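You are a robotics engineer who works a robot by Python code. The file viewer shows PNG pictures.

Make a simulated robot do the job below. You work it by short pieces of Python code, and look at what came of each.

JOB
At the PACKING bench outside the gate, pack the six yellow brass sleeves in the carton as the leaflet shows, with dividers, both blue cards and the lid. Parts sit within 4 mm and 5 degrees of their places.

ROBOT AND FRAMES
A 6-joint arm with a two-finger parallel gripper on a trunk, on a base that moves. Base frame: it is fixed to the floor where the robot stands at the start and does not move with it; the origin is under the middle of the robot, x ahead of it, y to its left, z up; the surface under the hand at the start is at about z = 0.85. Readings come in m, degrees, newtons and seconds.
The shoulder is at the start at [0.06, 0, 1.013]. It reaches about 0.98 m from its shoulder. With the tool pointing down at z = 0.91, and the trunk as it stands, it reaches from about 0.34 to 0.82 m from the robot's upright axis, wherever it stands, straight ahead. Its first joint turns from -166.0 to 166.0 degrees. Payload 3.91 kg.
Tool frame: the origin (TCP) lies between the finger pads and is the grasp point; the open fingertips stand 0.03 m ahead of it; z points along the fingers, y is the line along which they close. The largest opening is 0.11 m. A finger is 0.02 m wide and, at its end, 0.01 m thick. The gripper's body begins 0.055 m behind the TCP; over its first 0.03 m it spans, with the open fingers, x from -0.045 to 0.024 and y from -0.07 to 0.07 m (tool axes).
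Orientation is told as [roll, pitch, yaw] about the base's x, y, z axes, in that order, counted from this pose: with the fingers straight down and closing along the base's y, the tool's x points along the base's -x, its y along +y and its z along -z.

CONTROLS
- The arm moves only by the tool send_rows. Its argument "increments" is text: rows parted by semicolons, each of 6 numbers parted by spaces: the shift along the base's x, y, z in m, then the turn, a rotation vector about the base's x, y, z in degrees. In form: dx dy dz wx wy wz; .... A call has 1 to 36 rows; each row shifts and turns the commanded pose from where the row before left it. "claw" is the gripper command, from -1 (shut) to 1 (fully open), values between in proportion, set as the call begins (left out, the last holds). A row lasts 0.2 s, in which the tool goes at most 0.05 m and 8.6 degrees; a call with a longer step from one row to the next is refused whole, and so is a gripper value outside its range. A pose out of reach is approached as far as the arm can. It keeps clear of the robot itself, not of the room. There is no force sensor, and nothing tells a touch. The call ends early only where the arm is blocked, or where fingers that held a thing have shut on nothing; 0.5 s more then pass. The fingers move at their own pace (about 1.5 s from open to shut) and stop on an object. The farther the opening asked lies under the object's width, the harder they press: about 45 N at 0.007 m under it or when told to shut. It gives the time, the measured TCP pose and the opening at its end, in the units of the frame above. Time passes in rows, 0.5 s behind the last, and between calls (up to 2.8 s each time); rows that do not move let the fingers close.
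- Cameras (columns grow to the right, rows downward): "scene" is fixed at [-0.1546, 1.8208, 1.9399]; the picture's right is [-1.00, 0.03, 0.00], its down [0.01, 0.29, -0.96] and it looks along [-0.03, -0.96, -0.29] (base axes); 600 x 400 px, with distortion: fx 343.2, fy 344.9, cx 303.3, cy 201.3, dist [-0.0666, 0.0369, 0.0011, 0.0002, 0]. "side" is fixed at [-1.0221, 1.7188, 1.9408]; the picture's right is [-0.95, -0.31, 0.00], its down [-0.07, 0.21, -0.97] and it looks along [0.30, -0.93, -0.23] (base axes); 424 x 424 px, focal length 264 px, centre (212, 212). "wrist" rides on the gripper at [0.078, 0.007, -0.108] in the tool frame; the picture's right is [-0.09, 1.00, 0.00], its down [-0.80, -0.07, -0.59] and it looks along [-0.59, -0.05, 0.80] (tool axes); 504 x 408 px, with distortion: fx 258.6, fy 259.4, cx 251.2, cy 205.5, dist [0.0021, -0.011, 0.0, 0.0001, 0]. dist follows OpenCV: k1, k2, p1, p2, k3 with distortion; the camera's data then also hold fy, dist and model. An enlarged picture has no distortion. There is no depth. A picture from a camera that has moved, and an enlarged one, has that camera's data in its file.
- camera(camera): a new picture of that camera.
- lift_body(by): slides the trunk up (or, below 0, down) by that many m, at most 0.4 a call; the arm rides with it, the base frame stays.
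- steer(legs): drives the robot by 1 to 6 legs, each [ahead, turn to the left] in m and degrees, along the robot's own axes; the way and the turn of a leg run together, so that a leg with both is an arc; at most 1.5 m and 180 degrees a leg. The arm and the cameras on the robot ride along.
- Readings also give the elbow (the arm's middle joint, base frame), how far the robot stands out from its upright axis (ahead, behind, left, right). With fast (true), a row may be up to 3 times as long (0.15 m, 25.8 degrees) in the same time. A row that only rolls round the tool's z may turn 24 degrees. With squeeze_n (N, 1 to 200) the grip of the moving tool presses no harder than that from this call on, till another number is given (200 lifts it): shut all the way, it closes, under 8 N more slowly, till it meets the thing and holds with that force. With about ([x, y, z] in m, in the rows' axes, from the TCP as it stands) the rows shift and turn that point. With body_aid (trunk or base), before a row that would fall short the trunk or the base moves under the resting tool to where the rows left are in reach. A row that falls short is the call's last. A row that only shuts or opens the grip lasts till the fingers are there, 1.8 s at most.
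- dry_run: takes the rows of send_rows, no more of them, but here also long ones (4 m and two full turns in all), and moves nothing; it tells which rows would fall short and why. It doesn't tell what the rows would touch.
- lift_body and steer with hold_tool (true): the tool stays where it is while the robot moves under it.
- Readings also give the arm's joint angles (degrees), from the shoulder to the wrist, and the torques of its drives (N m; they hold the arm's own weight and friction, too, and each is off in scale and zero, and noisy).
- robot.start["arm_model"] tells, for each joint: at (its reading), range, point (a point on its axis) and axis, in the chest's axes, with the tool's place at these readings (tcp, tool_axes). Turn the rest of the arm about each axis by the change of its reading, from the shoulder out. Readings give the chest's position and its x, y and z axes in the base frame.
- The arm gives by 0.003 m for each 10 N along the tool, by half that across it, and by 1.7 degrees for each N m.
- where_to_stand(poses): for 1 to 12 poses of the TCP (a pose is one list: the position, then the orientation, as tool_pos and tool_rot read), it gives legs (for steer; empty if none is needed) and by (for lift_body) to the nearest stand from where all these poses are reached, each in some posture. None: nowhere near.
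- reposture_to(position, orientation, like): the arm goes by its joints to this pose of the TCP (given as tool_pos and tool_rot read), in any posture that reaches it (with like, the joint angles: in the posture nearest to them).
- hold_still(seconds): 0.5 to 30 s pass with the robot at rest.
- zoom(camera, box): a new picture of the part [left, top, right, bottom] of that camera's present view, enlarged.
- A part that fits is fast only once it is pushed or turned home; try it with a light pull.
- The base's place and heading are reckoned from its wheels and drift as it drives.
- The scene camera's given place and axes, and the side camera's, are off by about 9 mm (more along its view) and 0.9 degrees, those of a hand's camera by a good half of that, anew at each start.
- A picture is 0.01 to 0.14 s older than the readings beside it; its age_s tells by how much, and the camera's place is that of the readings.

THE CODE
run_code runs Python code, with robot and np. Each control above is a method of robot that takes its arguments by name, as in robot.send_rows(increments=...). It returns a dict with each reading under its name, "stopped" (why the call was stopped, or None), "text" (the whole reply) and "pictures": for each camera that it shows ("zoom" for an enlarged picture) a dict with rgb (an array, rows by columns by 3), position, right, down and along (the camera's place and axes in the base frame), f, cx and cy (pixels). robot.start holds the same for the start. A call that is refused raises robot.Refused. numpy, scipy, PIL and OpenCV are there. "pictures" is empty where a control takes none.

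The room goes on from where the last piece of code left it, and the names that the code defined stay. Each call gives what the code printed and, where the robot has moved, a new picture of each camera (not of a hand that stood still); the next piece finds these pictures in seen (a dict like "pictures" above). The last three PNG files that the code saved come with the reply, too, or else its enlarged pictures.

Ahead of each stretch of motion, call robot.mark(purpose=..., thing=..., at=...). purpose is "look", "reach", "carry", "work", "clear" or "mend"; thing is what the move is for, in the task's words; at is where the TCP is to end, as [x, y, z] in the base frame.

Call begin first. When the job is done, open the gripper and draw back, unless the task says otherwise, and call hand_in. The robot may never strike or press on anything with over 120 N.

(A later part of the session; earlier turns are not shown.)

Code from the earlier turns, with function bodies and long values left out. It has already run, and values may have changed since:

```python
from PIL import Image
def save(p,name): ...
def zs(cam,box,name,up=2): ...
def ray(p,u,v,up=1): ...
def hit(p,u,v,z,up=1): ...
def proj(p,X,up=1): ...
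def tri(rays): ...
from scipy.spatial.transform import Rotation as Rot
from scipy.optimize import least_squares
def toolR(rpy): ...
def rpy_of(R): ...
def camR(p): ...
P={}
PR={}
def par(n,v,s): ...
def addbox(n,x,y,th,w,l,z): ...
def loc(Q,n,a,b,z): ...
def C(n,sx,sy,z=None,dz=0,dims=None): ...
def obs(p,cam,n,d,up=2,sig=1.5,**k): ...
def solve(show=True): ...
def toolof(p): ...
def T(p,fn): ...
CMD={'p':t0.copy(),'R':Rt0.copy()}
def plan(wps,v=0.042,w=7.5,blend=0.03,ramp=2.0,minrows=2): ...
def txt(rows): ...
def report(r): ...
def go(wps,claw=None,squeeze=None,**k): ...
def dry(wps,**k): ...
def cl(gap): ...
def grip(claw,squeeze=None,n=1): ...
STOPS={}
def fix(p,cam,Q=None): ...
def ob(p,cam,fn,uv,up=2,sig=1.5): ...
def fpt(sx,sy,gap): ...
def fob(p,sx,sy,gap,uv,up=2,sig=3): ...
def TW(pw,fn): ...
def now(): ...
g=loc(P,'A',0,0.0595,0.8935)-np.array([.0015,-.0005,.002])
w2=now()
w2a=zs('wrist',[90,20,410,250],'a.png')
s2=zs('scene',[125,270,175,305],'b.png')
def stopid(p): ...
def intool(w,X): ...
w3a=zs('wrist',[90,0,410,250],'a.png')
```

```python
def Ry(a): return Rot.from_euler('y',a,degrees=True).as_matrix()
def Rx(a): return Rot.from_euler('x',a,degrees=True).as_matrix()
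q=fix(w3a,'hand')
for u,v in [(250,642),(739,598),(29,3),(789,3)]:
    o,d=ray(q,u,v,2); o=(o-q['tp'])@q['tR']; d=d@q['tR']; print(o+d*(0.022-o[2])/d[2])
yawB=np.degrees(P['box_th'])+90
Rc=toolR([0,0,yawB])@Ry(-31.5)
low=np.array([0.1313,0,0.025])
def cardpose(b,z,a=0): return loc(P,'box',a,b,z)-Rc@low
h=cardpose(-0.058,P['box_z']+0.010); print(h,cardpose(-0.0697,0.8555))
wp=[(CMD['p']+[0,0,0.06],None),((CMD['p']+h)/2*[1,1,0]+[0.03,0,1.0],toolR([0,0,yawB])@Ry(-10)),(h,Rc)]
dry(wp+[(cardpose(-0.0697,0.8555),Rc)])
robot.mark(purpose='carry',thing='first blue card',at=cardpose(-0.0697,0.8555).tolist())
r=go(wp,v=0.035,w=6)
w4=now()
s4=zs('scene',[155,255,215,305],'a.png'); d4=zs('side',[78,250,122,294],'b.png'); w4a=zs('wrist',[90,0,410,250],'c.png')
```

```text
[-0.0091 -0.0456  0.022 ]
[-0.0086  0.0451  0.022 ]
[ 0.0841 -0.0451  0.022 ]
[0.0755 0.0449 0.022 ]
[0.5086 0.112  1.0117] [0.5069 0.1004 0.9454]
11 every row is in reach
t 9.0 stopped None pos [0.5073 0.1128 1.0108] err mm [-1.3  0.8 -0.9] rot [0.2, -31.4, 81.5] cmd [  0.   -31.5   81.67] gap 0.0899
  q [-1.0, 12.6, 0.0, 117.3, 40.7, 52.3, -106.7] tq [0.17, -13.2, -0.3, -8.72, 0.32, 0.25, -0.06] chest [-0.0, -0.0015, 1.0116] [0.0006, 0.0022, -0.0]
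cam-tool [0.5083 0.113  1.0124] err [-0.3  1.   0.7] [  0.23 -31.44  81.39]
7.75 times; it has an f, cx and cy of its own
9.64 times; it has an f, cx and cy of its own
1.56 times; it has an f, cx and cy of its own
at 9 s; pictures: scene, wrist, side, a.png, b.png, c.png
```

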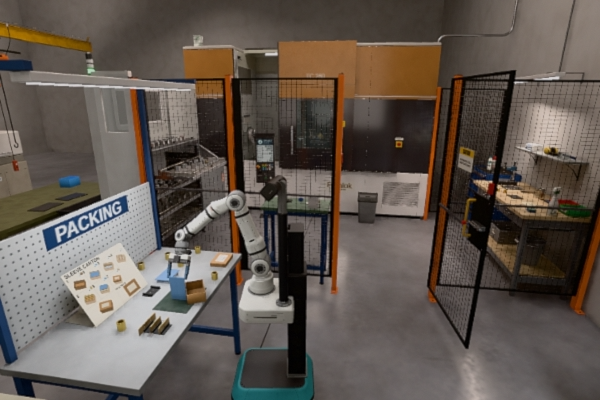

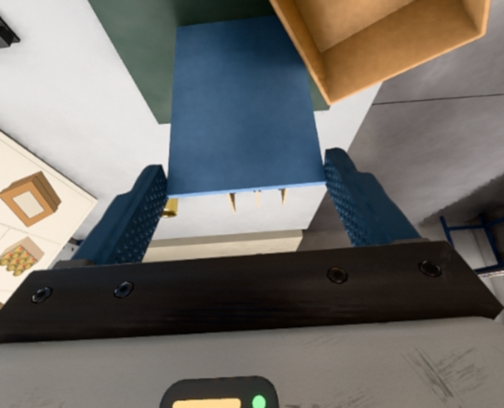

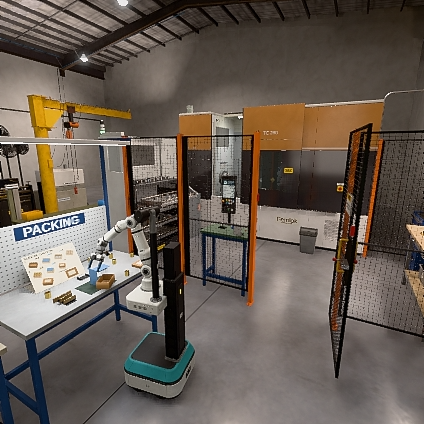

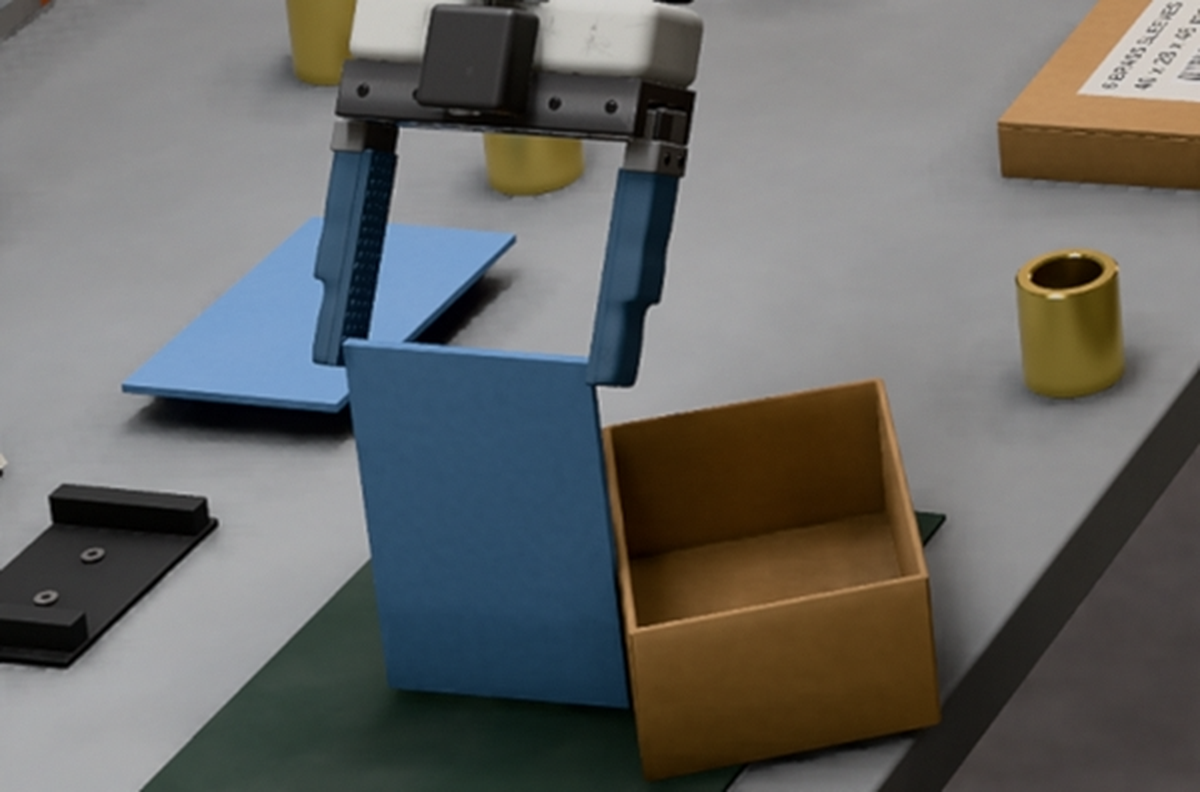

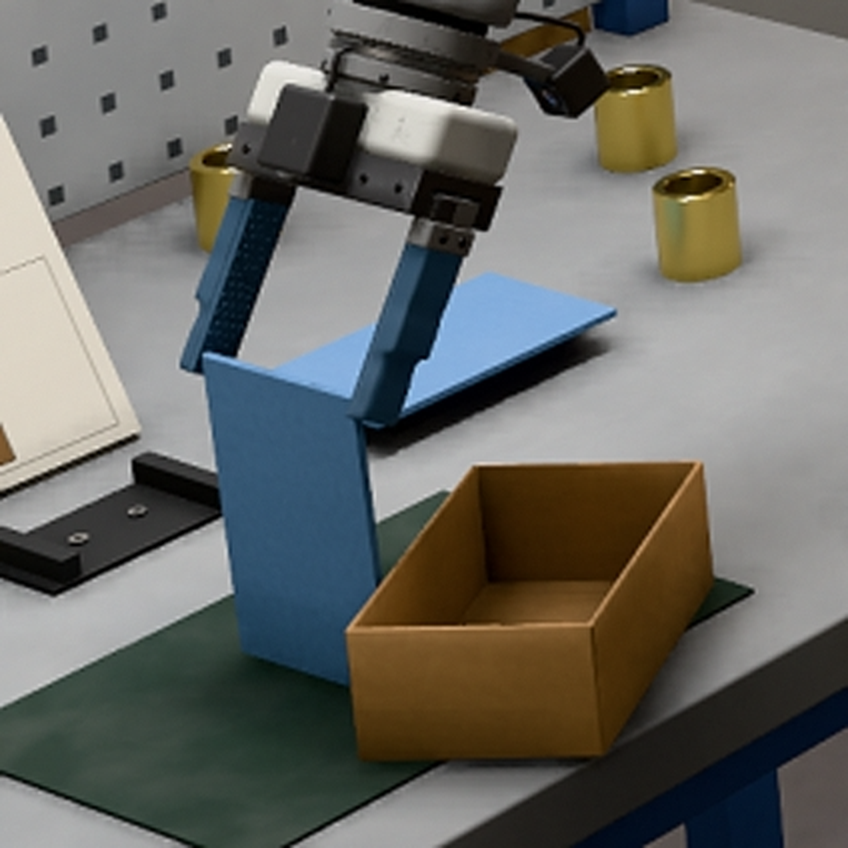

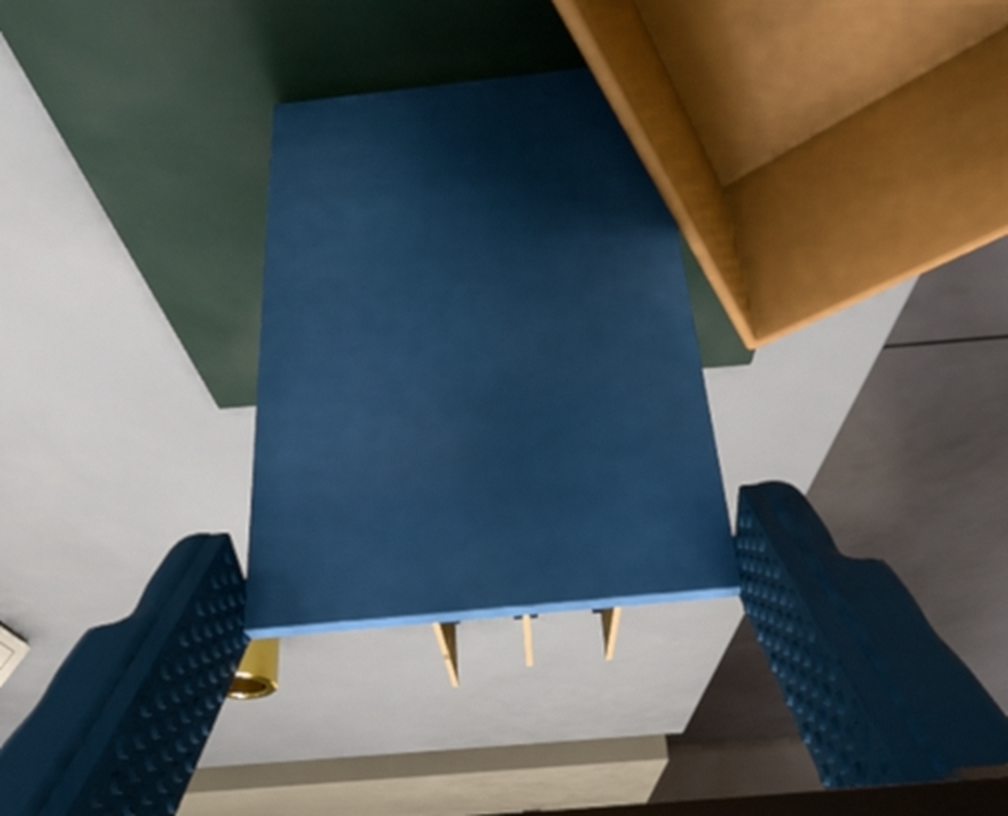

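```python
def fit6(pts,x0,sig=None,prior=None):
    """pts: (picture(fixed), local point, uv, up); x0: x y z rx ry rz(deg)"""
    def res(x):
        R=Rot.from_euler('xyz',x[3:6],degrees=True).as_matrix()
        r=[proj(p,x[:3]+R@np.array(L),up)[0]-uv for p,L,uv,up in pts]
        r=np.concatenate(r)
        if prior is not None: r=np.r_[r,(x-x0)/np.array(prior)]
        return r
    s=least_squares(res,np.array(x0,float),x_scale=[.001]*3+[.5]*3); print('fit',s.x,'res',np.round(s.fun,1)); return s.x
W,L,H=.05,.0745,.0595
S4=fix(s4,'scene');D4=fix(d4,'side');stopid(w4);W4=fix(w4a,'wrist');W4f=fix(w4,'wrist')
bx=fit6([(S4,(W,L,0),(631,633),2),(S4,(-W,L,0),(928,577),2),(S4,(-W,-L,0),(882,378),2),(S4,(W,L,-H),(646,780),2),(S4,(-W,L,-H),(940,722),2),
(D4,(W,L,0),(347,630),2),(D4,(-W,L,0),(594,626),2),(D4,(-W,-L,0),(702,462),2),(D4,(W,-L,0),(473,465),2),(D4,(W,L,-H),(358,759),2),(D4,(-W,L,-H),(605,755),2),
(W4,(W,L,0),(750,350),2),(W4f,(-W,L,0),(488,38),1)],[.4,.1,.912,0,0,17])
cx=fit6([(S4,(.0455,.0015,0),(344,342),2),(S4,(.0455,.0015,-.14),(389,688),2),(D4,(.0455,.0015,0),(203,354),2),(D4,(.0455,.0015,-.14),(241,652),2),
(W4,(.0455,-.0015,-.14),(274,104),2),(W4,(.0455,.0015,0),(247,639),2),(W4,(-.0455,.0015,0),(740,595),2),(W4,(.0455,-.0015,0),(246,630),2),(W4,(-.0455,-.0015,0),(739,587),2)],[.51,.13,.995,0,0,-8])
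print(intool(w4,cx[:3]))
e1=zs('wrist',[135,150,219,218],'a.png'); e2=zs('wrist',[300,0,504,150],'b.png'); e3=zs('scene',[165,265,215,312],'c.png')
print(hit(S4,880,790,P['zt'],2),hit(S4,1198,372,P['zt'],2))
```

```text
fit [ 0.4269  0.087   0.9125  0.1693 -0.0976 20.7035] res [-0.6 -1.  -0.2 -1.2  0.2 -0.4 -0.1  1.6  0.4  1.1 -2.5 -0.7 -3.5 -1.6
  1.  -1.1  0.   0.2  0.4  0.9 -2.2 -0.2  3.9 -1.4 -1.5 -4. ]
fit [ 0.5106  0.1303  0.9975 -1.1355 -0.0785 -9.6599] res [-3.   0.5 -2.  -0.8 -2.5 -0.3 -0.8 -1.3 -0.5 -0.2  2.1 -3.4 -0.1  0.6
 -2.7 -0.7  4.4  1.4]
[-0.0071  0.0002  0.0218]
6.00 times; it has an f, cx and cy of its own
2.39 times; it has an f, cx and cy of its own
8.25 times; it has an f, cx and cy of its own
[0.3664 0.174  0.8491] [ 0.3151 -0.1152  0.8491]
at 9 s; pictures: a.png, b.png, c.png
```

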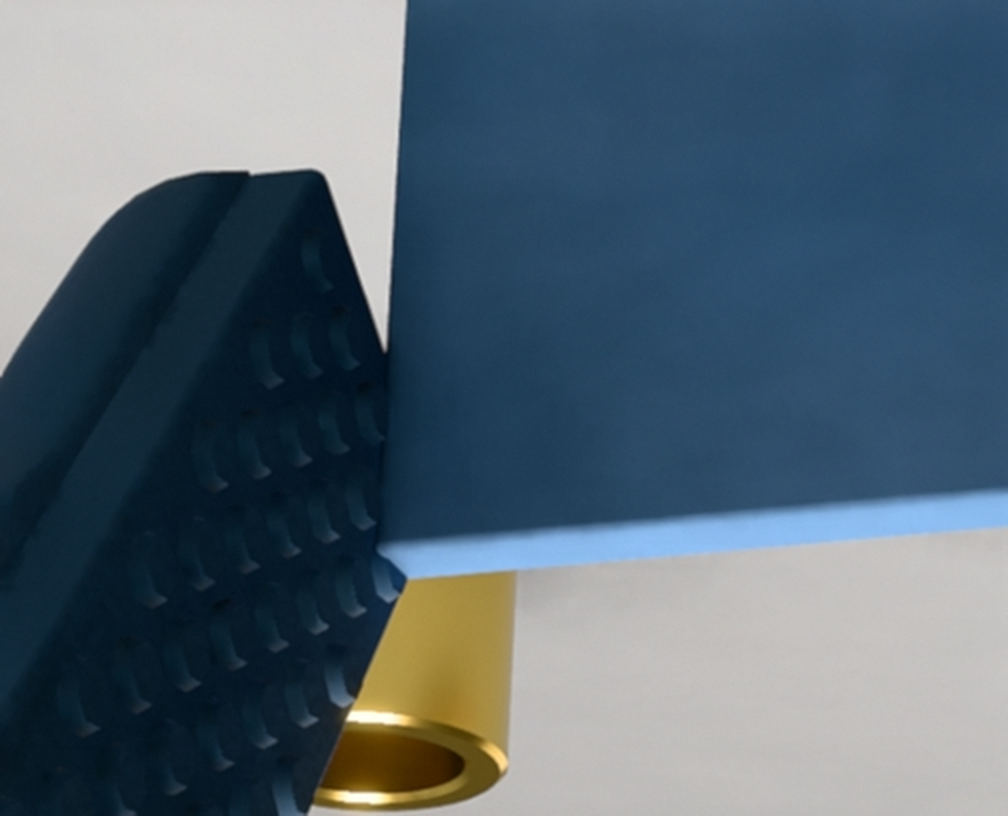

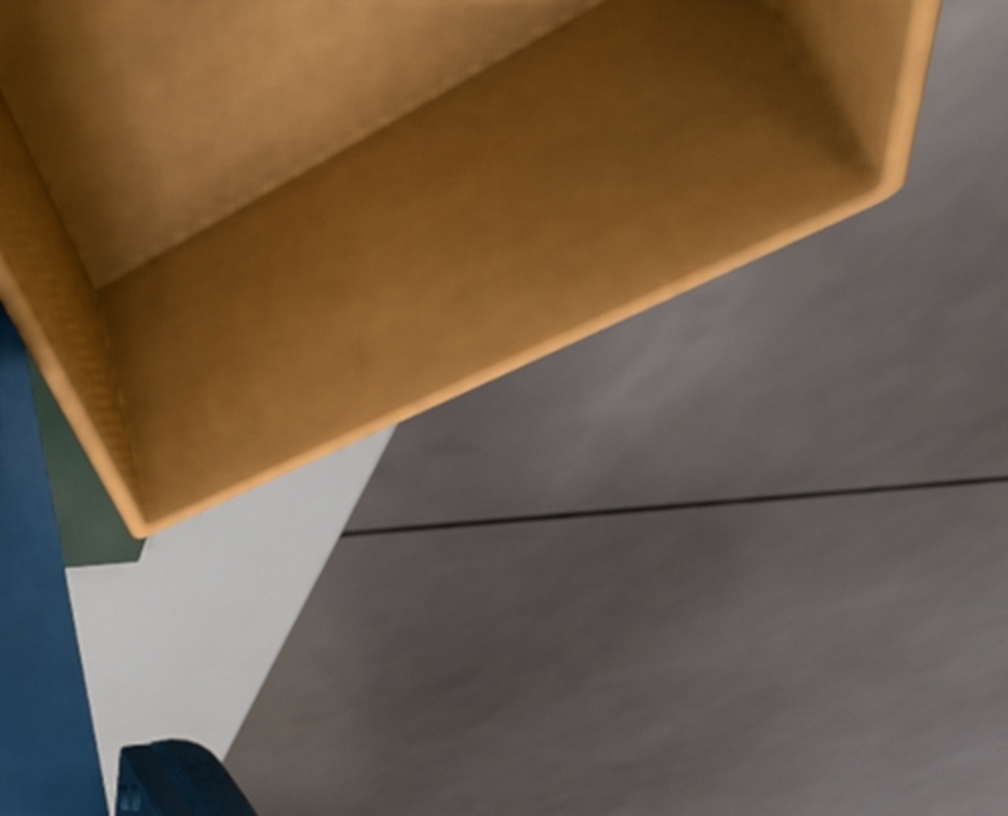

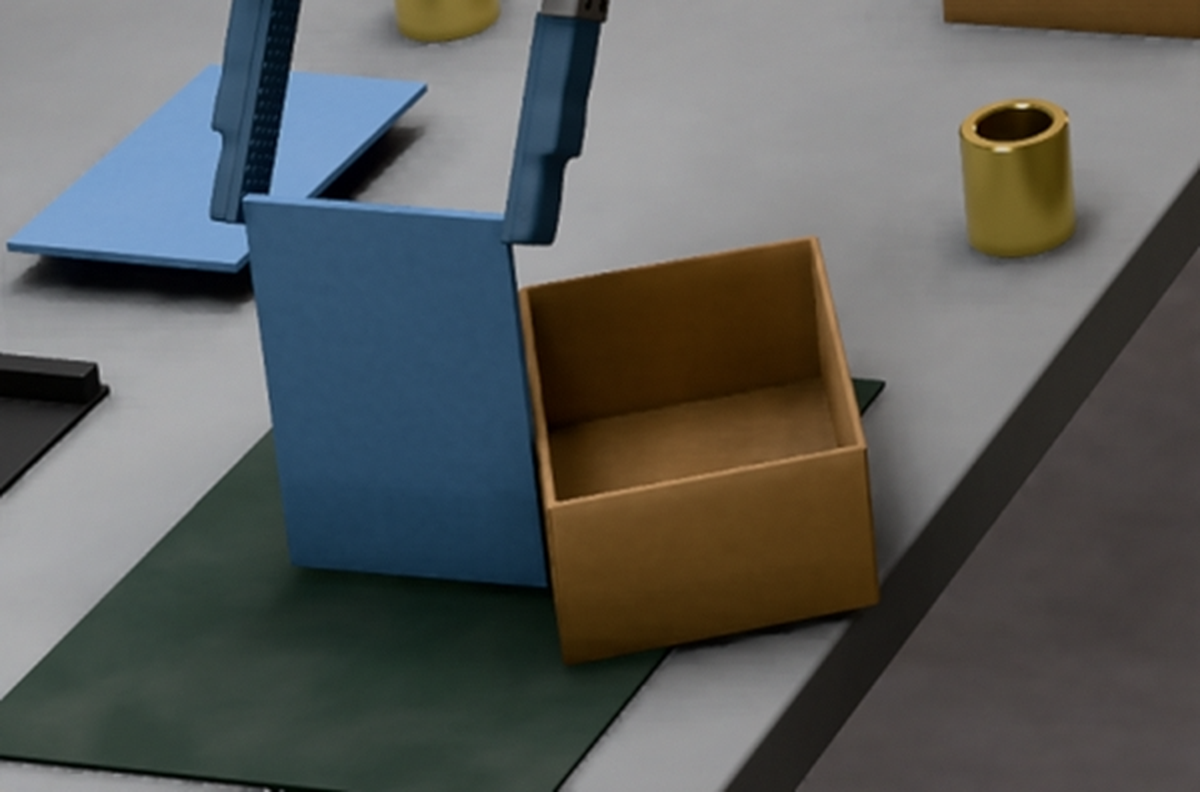

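```python
K={'k_x':bx[0],'k_y':bx[1],'k_th':np.radians(bx[5])}
piv=np.array([-0.008,0,0.022])
def pivpose(b,z,tilt,a=0):
    R=toolR([0,0,np.degrees(K['k_th'])+90])@Ry(-tilt); return loc(K,'k',a,b,z)-R@piv,R
h=pivpose(-0.062,0.912+0.012+0.14,21.5)
wp=[(CMD['p']+[0.010,0,0.012],None),(CMD['p']+[0.012,0,0.085],None),(h[0]+[0,0,0.008],h[1]),h]
dry(wp+[pivpose(-0.065,0.995,21.5),pivpose(0.055,0.922,-20)])
robot.mark(purpose='mend',thing='first blue card',at=pivpose(0.055,0.922,-20)[0].tolist())
r=go(wp,v=0.02,w=5,blend=0.012)
w5=now()
s5=zs('scene',[165,250,220,312],'a.png'); d5=zs('side',[78,250,122,294],'b.png'); w5a=zs('wrist',[90,0,410,250],'c.png')
```

```text
16 every row is in reach
t 12.0 stopped None pos [0.4543 0.015  1.0814] err mm [ 0.   0.5 -0.1] rot [0.2, -21.4, 110.6] cmd [  0.  -21.5 110.7] gap 0.0899
  q [7.5, 5.6, 0.0, 111.3, 19.5, 74.5, -125.2] tq [-0.24, -11.34, -0.39, -9.45, 0.27, 0.12, -0.06] chest [0.0001, -0.0014, 1.0116] [0.0006, 0.0022, -0.0]
cam-tool [0.4535 0.0151 1.0829] err [-0.7  0.6  1.3] [ -0.02 -21.3  110.72]
6.27 times; it has an f, cx and cy of its own
9.64 times; it has an f, cx and cy of its own
1.56 times; it has an f, cx and cy of its own
at 12 s; pictures: scene, wrist, side, a.png, b.png, c.png
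```

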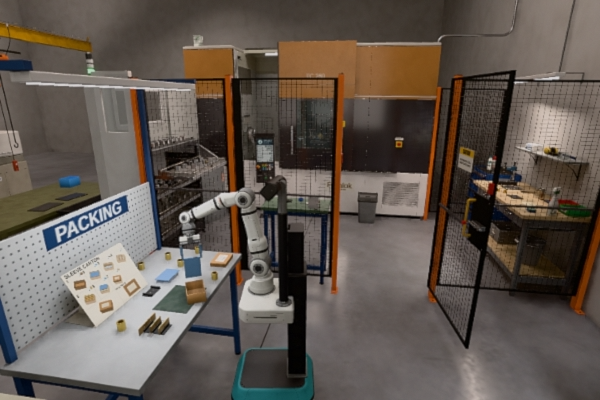

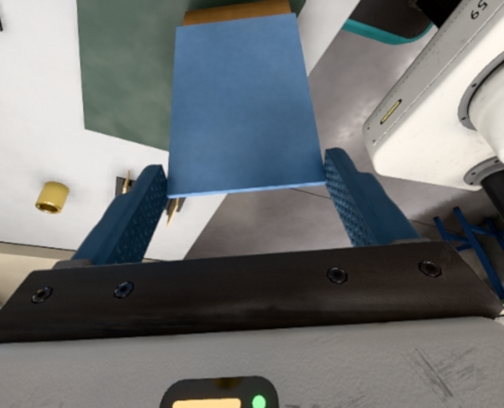

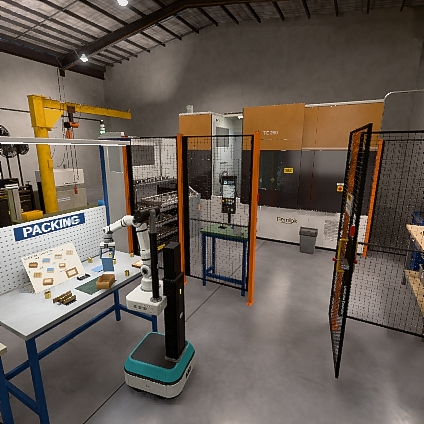

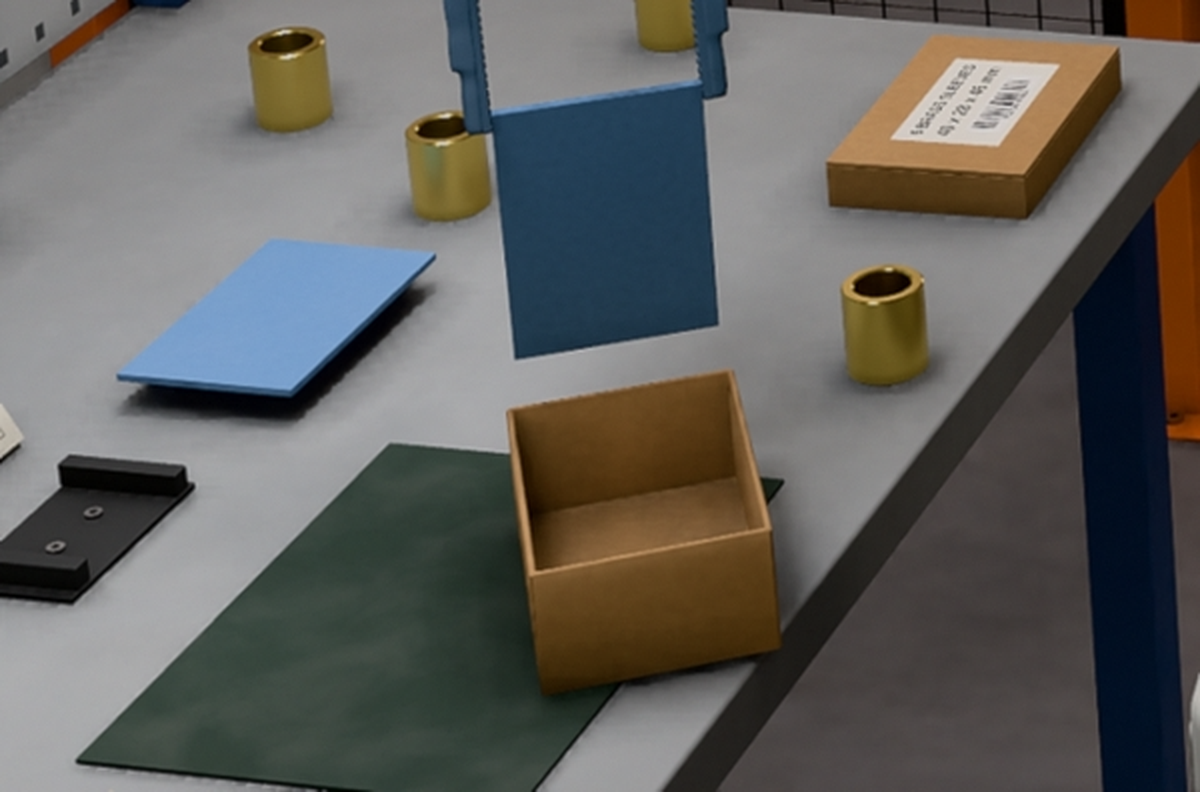

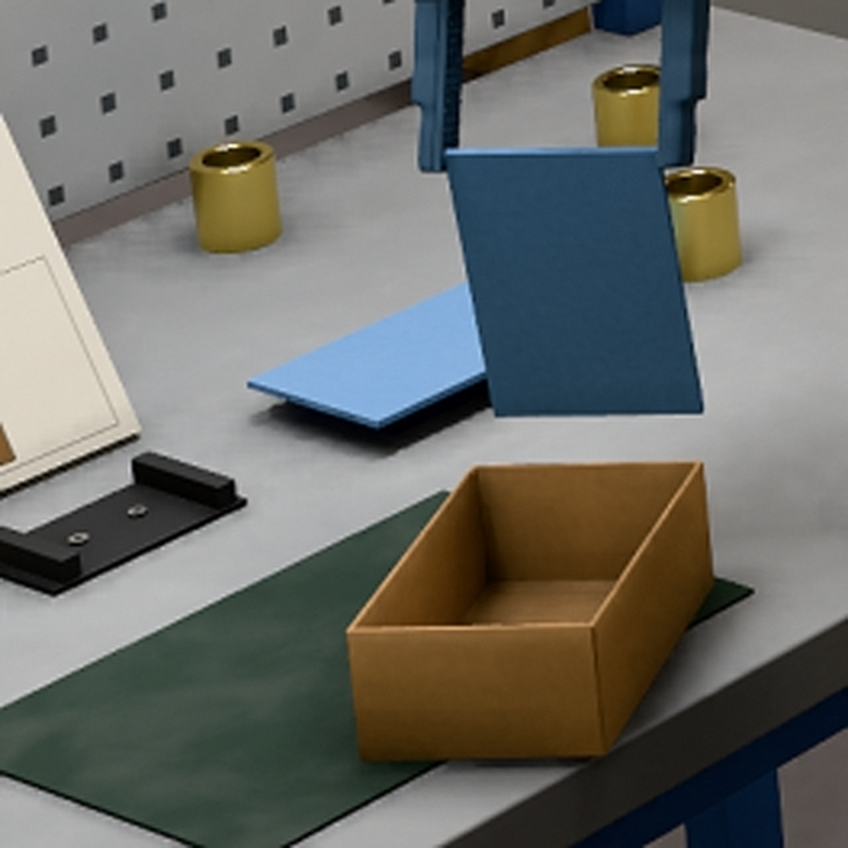

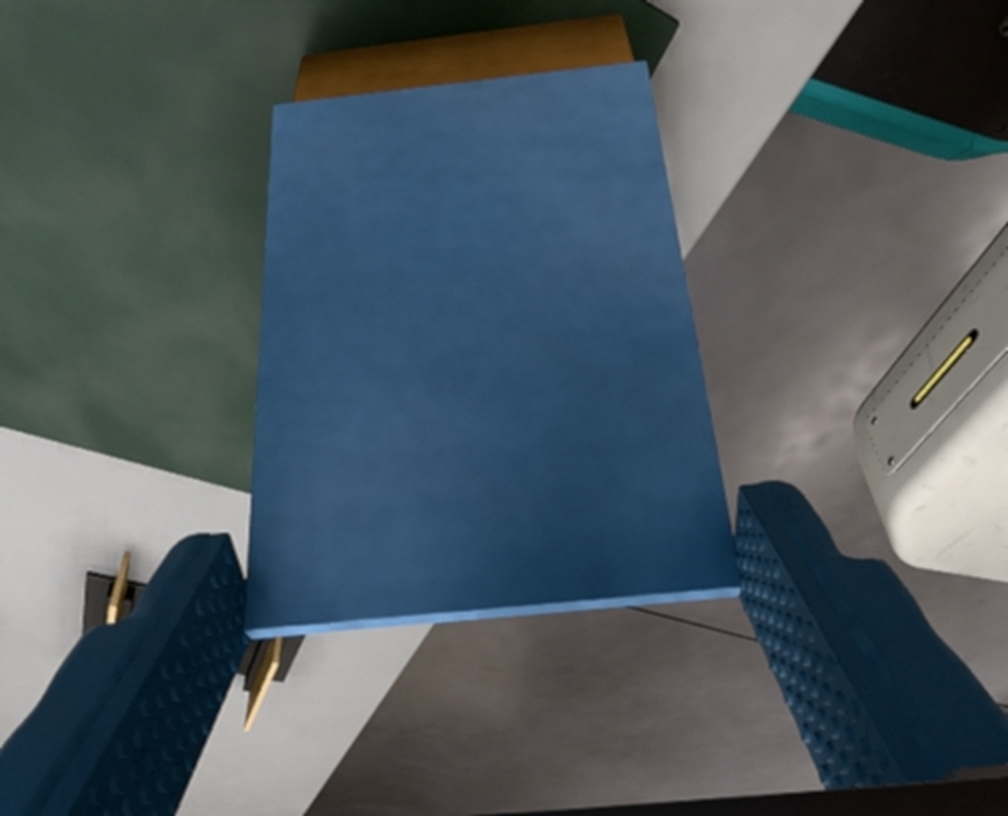

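```python
def handcam(p):
    q=fix(p,'hand'); o=dict(q); o['position']=(q['position']-q['tp'])@q['tR']
    for k in('right','down','along'): o[k]=q[k]@q['tR']
    return o
Hc=handcam(w5a)
# card frame: origin top-face near edge middle, x along card, y across, z into card
ch=fit6([(Hc,(.14,-.0455,0),(273,106),2),(Hc,(.14,.0455,0),(647,61),2),(Hc,(0,-.0455,0),(243,630),2),(Hc,(0,.0455,0),(741,587),2),(Hc,(0,-.0455,.003),(249,640),2),(Hc,(0,.0455,.003),(738,597),2)],[-.007,0,.021,0,-57,0],prior=[1,.0003,1,.1,100,.2])
addbox('k',bx[0],bx[1],bx[5],.1,.149,.912)
obs(s5,'scene','k',{'++':(531,573),'-+':(772,528),'--':(733,369),'+-':(506,410)},dims='box');obs(s5,'scene','k',{'++':(543,695),'-+':(781,647)},dims='box',z='mat_z')
obs(d5,'side','k',{'++':(347,630),'-+':(594,626),'--':(702,462),'+-':(473,465)},dims='box')
obs(w5a,'wrist','k',{'+-':(302,57),'--':(623,15)},dims='box',z='mat_z',sig=2);obs(w5a,'wrist','mat',{'--':(679,22)},sig=2);obs(w5,'wrist','mat',{'++':(84,128)},up=1,sig=.8)
obs(w4a,'wrist','k',{'++':(750,350)},dims='box',sig=2);obs(w4a,'wrist','mat',{'++':(219,408),'-+':(751,364)})
solve(False)
Rch=Rot.from_euler('xyz',ch[3:],degrees=True).as_matrix()
q=fix(w5,'wrist'); print(q['tp']-CMD['p'],rpy_of(q['tR']),[P[k] for k in('k_x','k_y','box_z','mat_z')],np.degrees(P['k_th']))
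def inbox(n,X):
    X=np.atleast_2d(X); c,s=np.cos(P[n+'_th']),np.sin(P[n+'_th']); d=X[:,:2]-[P[n+'_x'],P[n+'_y']]
    return np.c_[d@[c,s],d@[-s,c],X[:,2]]
pts=np.array([q['tp']+q['tR']@(ch[:3]+Rch@np.array(L_)) for L_ in [(.14,-.0455,.003),(.14,.0455,.003),(0,-.0455,.003),(0,.0455,.003)]])
print(inbox('k',pts)); print(proj(fix(s5,'scene'),pts,2)); print(proj(fix(d5,'side'),pts,2))
```

```text
fit [ -0.0061  -0.0004   0.0211   0.0135 -57.1261  -0.0848] res [ 1.  -0.2 -0.4 -0.1 -0.2  2.   0.3  1.5 -0.  -1.9  0.1 -1.4  0.  -1.2
  0.   0.1 -0.  -0.4]
rms 0.6444332371605522 []
[-0.001  -0.      0.0012] [ -0.0073 -21.286  110.7172] [np.float64(0.42697736499935696), np.float64(0.08685320013863307), np.float64(0.9123109796657263), np.float64(0.8527452100944588)] 21.011525723352793
[[ 0.0445 -0.089   0.9276]
 [-0.0465 -0.0887  0.9275]
 [ 0.0445 -0.0609  1.0647]
 [-0.0465 -0.0605  1.0646]]
[[514.1364 362.4489]
 [718.4305 326.8748]
 [489.4027 117.721 ]
 [700.8547  85.0629]]
[[493.7099 419.2985]
 [702.1547 415.2651]
 [441.7334 156.1081]
 [655.8384 152.4838]]
at 12 s; pictures: none, as the robot has not moved
```

```python
F=ch[:3]+Rch@np.array([.14,0,.003])
def footpose(b,z,phi,a=0.0003):
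    R=toolR([0,0,np.degrees(P['k_th'])+90])@Ry(-(phi-57.1)); return loc(P,'k',a,b,z)-R@F,R
r=go([footpose(-0.061,0.921,76),footpose(-0.063,0.885,72),footpose(-0.067,0.857,66)],v=0.014,w=4,blend=0.006)
w6=now()
s6=zs('scene',[170,262,220,312],'a.png'); d6=zs('side',[78,252,122,296],'b.png'); w6a=zs('wrist',[90,0,410,250],'c.png')
```

```text
t 14.4 stopped None pos [0.4337 0.0672 1.0066] err mm [-1.1  1.1  0.6] rot [-0.1, -9.1, 111.2] cmd [ -0.    -8.9  111.01] gap 0.0899
  q [-5.4, 5.1, 0.0, 123.0, 10.8, 54.8, -112.2] tq [0.23, -10.72, -0.36, -8.36, 0.22, -0.08, -0.16] chest [0.0001, -0.0014, 1.0116] [0.0006, 0.0022, -0.0]
cam-tool [0.4337 0.067  1.008 ] err [-1.   0.9  2. ] [  0.03  -9.11 111.2 ]
7.78 times; it has an f, cx and cy of its own
9.64 times; it has an f, cx and cy of its own
1.56 times; it has an f, cx and cy of its own
at 14 s; pictures: scene, wrist, side, a.png, b.png, c.png
```

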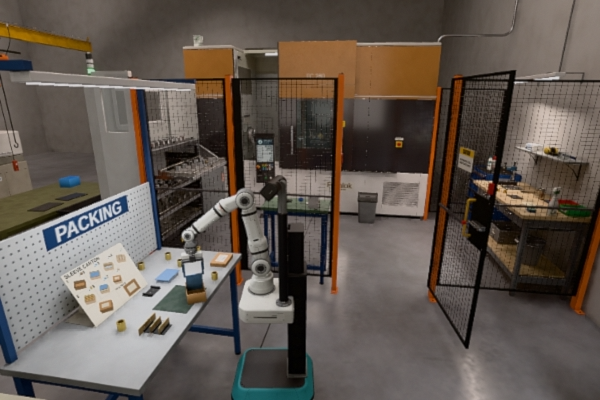

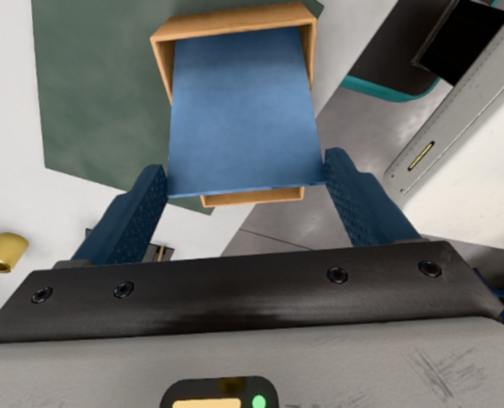

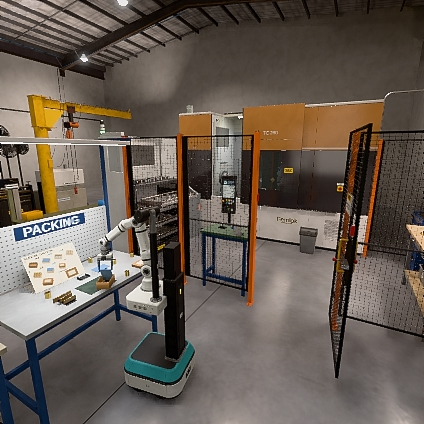

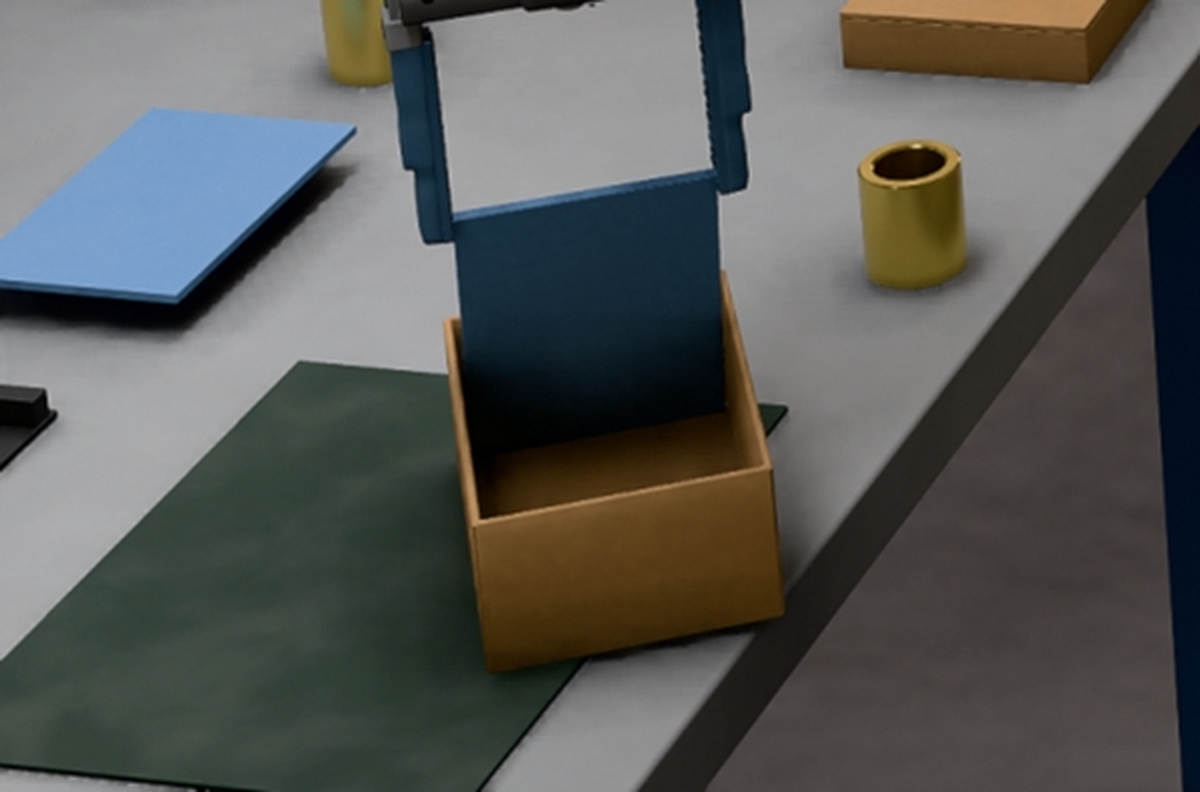

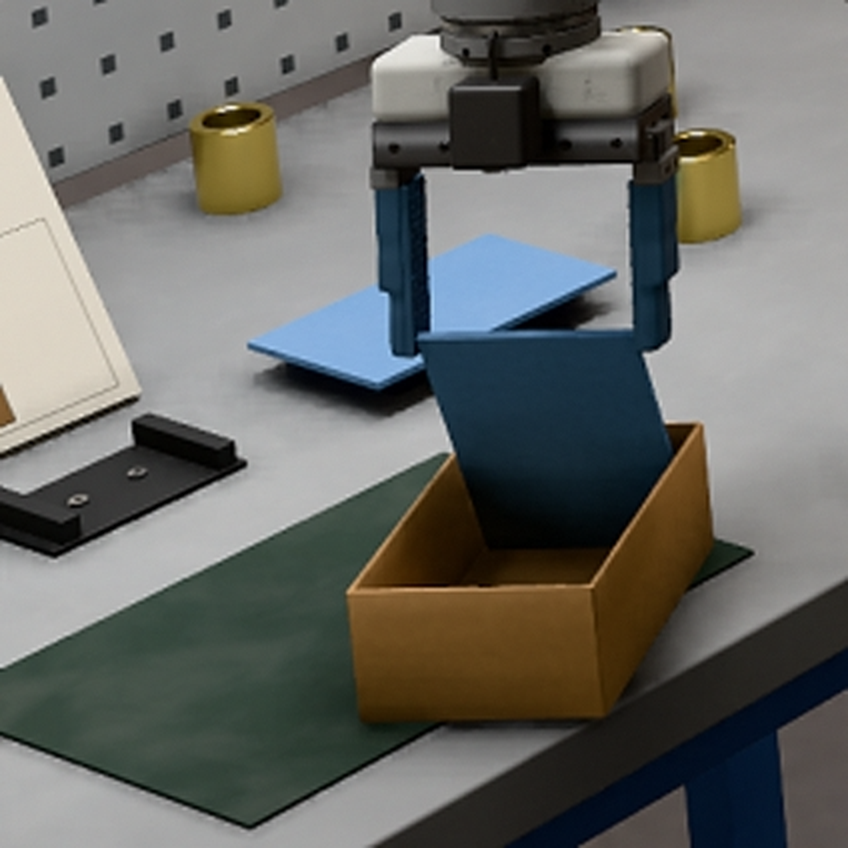

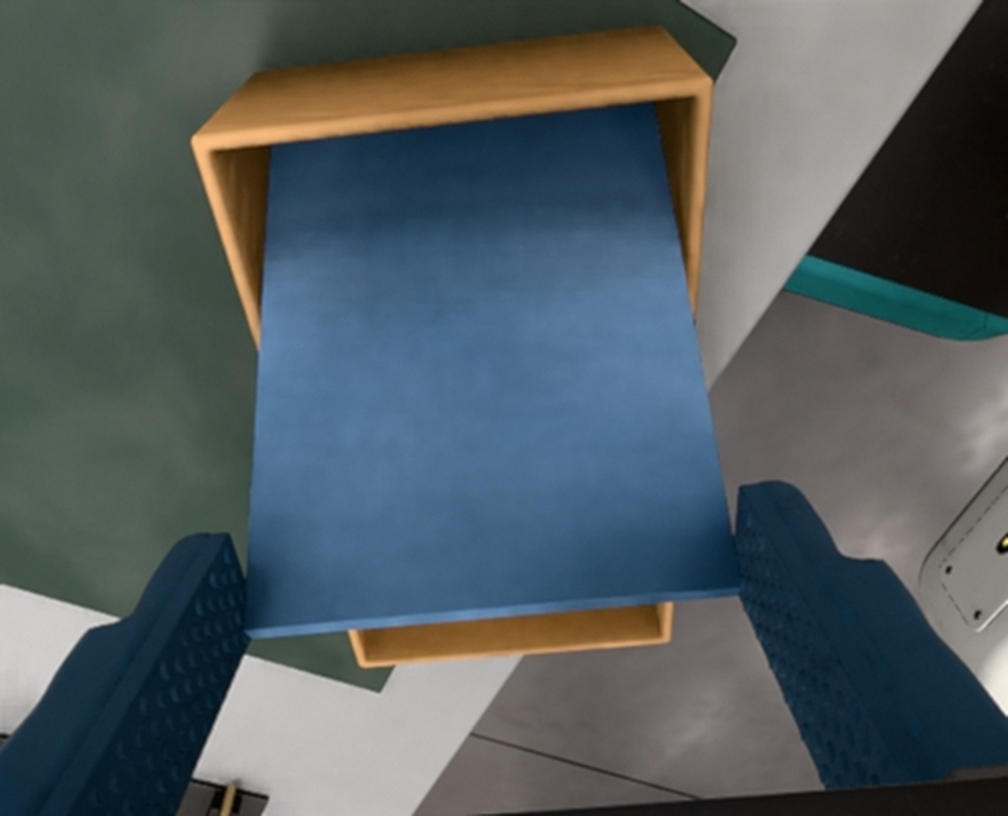

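```python
obs(w6a,'wrist','k',{'+-':(190,138),'--':(714,79),'++':(360,668),'-+':(671,642)},dims='box');obs(w6a,'wrist','k',{'+-':(255,73),'--':(663,25)},dims='box',z='mat_z',sig=2)
obs(w6a,'wrist','mat',{'--':(737,40),'-+':(381,692)});obs(w6,'wrist','mat',{'++':(44,166.5)},up=1,sig=.8)
solve()
q=fix(w6,'wrist'); print(q['tp']-CMD['p'],rpy_of(q['tR']))
pts=np.array([q['tp']+q['tR']@(ch[:3]+Rch@np.array(L_)) for L_ in [(.14,-.0455,.003),(.14,.0455,.003),(0,-.0455,.003),(0,.0455,.003)]])
print(inbox('k',pts)); print(proj(fix(s6,'scene'),pts,2)); print(proj(fix(d6,'side'),pts,2))
def bright(p,name,g=0.5,up=2):
    im=Image.fromarray((255*(p['rgb']/255.)**g).astype(np.uint8)); im.resize((im.width*up,im.height*up),Image.LANCZOS).save(name)
bright(s6,'a.png')
for ph in (28,29,30):
    p_,R_=footpose(-.0695,.8555,ph); print(ph,p_,(p_+R_@[-.01,0,.03])[2])
```

```text
rms 0.6476338820667683 []
scene_t0=-7.42±3.71; scene_r0=0.05±0.08; scene_t1=0.94±3.06; scene_r1=-0.41±0.10; scene_t2=16.62±4.31; scene_r2=-0.43±0.07; side_t0=3.13±4.77; side_r0=-0.23±0.09; side_t1=-4.96±4.19; side_r1=0.19±0.11; side_t2=3.09±5.59; side_r2=-0.03±0.11; wrist_t0=3.85±0.56; wrist_r0=-0.18±0.10; wrist_t1=-0.53±0.62; wrist_r1=0.12±0.11; wrist_t2=7.82±0.73; wrist_r2=0.67±0.07; zt=849.64±1.15; box_x=502.79±0.59; box_y=71.93±0.59; box_th=-8.40±0.13; box_w=100.10±0.27; box_l=148.58±0.39; box_z=912.61±0.83; A_x=700.54±0.69; A_y=43.13±0.64; A_th=-9.91±0.14; A_w=90.83±0.30; A_l=139.70±0.42; A_z=869.61±0.85; B_x=669.23±0.79; B_y=-134.10±0.86; B_th=-10.02±0.19; B_w=93.00±100.00; B_l=142.00±100.00; B_z=865.00±100.00; mat_x=508.71±0.61; mat_y=107.42±0.62; mat_th=-10.04±0.11; mat_w=199.20±0.54; mat_l=258.74±0.66; mat_z=852.90±0.86; lid_x=368.77±1.03; lid_y=-352.99±1.42; lid_th=-8.32±0.18; lid_w=109.08±0.39; lid_l=158.37±1.00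; lid_z=875.41±1.13; DL_x=590.53±0.82; DL_y=367.19±0.92; DL_th=-10.12±0.27; DL_w=3.00±100.00; DL_l=142.29±0.74; DL_z=892.11±0.94; D1_x=546.45±0.80; D1_y=375.26±0.93; D1_th=-10.08±0.36; D1_w=3.00±100.00; D1_l=92.79±0.60; D1_z=891.95±0.91; D2_x=502.22±0.81; D2_y=382.79±0.95; D2_th=-10.23±0.36; D2_w=3.00±100.00; D2_l=93.00±100.00; D2_z=890.00±100.00; Dbot=854.60±0.96; f_x=0.12±0.43; f_y=0.07±0.43; f_z=29.63±0.69; f_w=19.41±0.19; st0_t0=-0.18±0.75; st0_r0=0.03±0.09; st0_t1=0.27±0.76; st0_r1=0.02±0.09; st0_t2=0.62±0.68; st0_r2=-0.09±0.08; f_g=1.41±0.39; st1_t0=-0.65±0.61; st1_r0=0.03±0.09; st1_t1=-0.01±0.56; st1_r1=0.02±0.09; st1_t2=-0.37±0.55; st1_r2=0.05±0.09; st2_t0=0.67±0.55; st2_r0=0.04±0.10; st2_t1=0.35±0.49; st2_r1=-0.04±0.10; st2_t2=0.48±0.52; st2_r2=-0.04±0.10; st3_t0=-0.79±0.64; st3_r0=-0.01±0.08; st3_t1=-0.34±0.75; st3_r1=0.00±0.07; st3_t2=-0.11±0.70; st3_r2=0.02±0.08; k_x=426.79±0.62; k_y=87.04±0.64; k_th=20.97±0.13; k_w=100.00±100.00; k_l=149.00±100.00; k_z=912.00±100.00; st4_t0=-0.39±0.68; st4_r0=-0.02±0.07; st4_t1=-0.48±0.69; st4_r1=0.02±0.08; st4_t2=-0.05±0.83; st4_r2=-0.00±0.07; st5_t0=0.24±0.60; st5_r0=0.00±0.07; st5_t1=-0.18±0.59; st5_r1=-0.02±0.07; st5_t2=-1.68±0.64; st5_r2=0.01±0.07; [-0.0008  0.0007  0.0003] [  0.0147  -9.102  111.2163]
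[[ 0.0456 -0.0655  0.8572]
 [-0.0454 -0.066   0.8572]
 [ 0.0453 -0.009   0.9853]
 [-0.0457 -0.0095  0.9853]]
[[472.7073 460.6765]
 [725.3589 412.0857]
 [451.3397 222.7733]
 [715.727  176.1048]]
[[487.7457 551.8958]
 [697.3859 546.4789]
 [414.3486 340.8063]
 [632.2851 335.6747]]
28 [0.406  0.1408 0.9453] 0.9142352394497403
29 [0.4066 0.1393 0.9475] 0.9163421949994611
30 [0.4072 0.1378 0.9497] 0.9184306174271937
at 14 s; pictures: a.png
```

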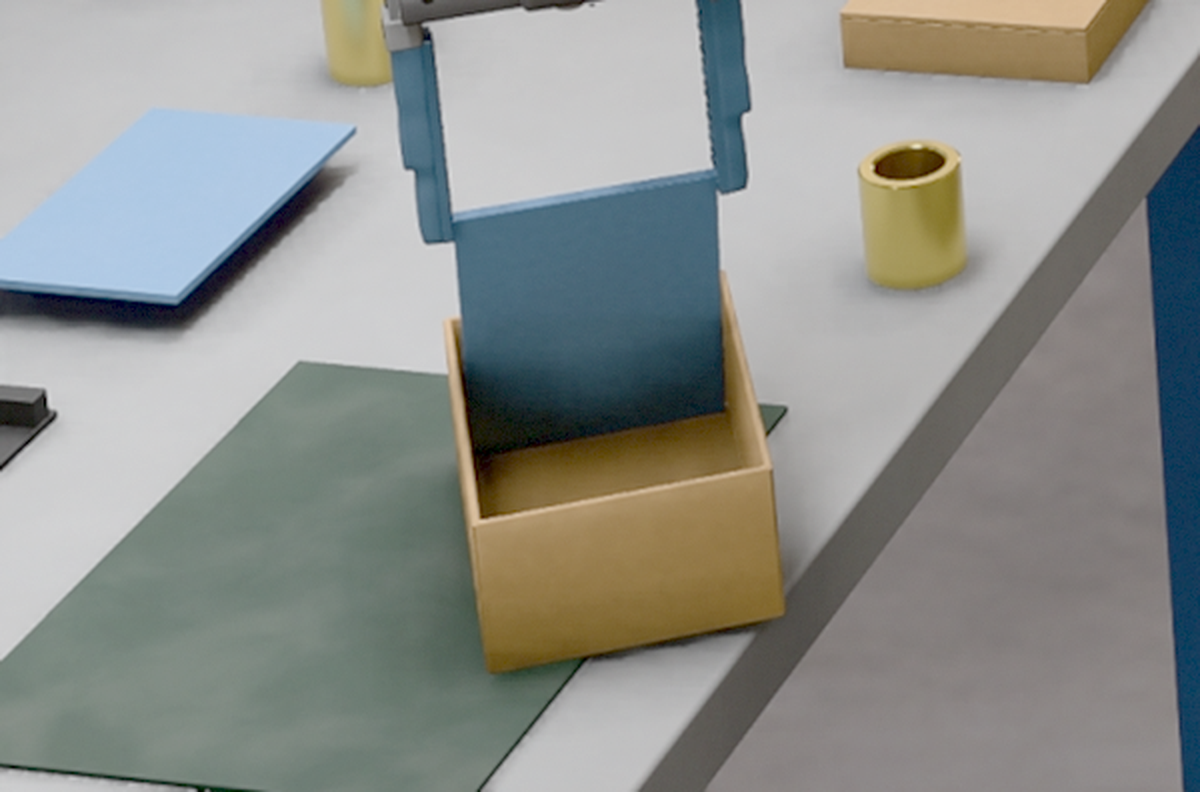

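```python
wp=[footpose(b,z,ph) for b,z,ph in [(-.0675,.8565,60),(-.068,.8562,54),(-.0685,.856,48),(-.069,.856,42),(-.0695,.856,35),(-.070,.8558,28.5)]]
r=go(wp,v=0.014,w=4.5,blend=0.004)
w7=now()
s7=zs('scene',[170,266,220,312],'a.png'); d7=zs('side',[78,256,122,300],'b.png'); w7a=zs('wrist',[90,0,410,250],'c.png')
```

```text
t 17.0 stopped None pos [0.4072 0.1411 0.9465] err mm [ 0.7  1.6 -0.2] rot [-0.1, 28.6, 111.3] cmd [  0.    28.6  110.97] gap 0.0899
  q [-36.8, 13.3, 0.0, 128.2, -35.5, 52.6, -48.9] tq [0.49, -12.75, -0.2, -7.15, -0.07, 0.01, -0.11] chest [0.0001, -0.0013, 1.0116] [0.0006, 0.0022, -0.0]
cam-tool [0.4068 0.1403 0.9477] err [0.3 0.8 1. ] [  0.02  28.65 111.19]
8.43 times; it has an f, cx and cy of its own
9.64 times; it has an f, cx and cy of its own
1.56 times; it has an f, cx and cy of its own
at 17 s; pictures: scene, wrist, side, a.png, b.png, c.png
```

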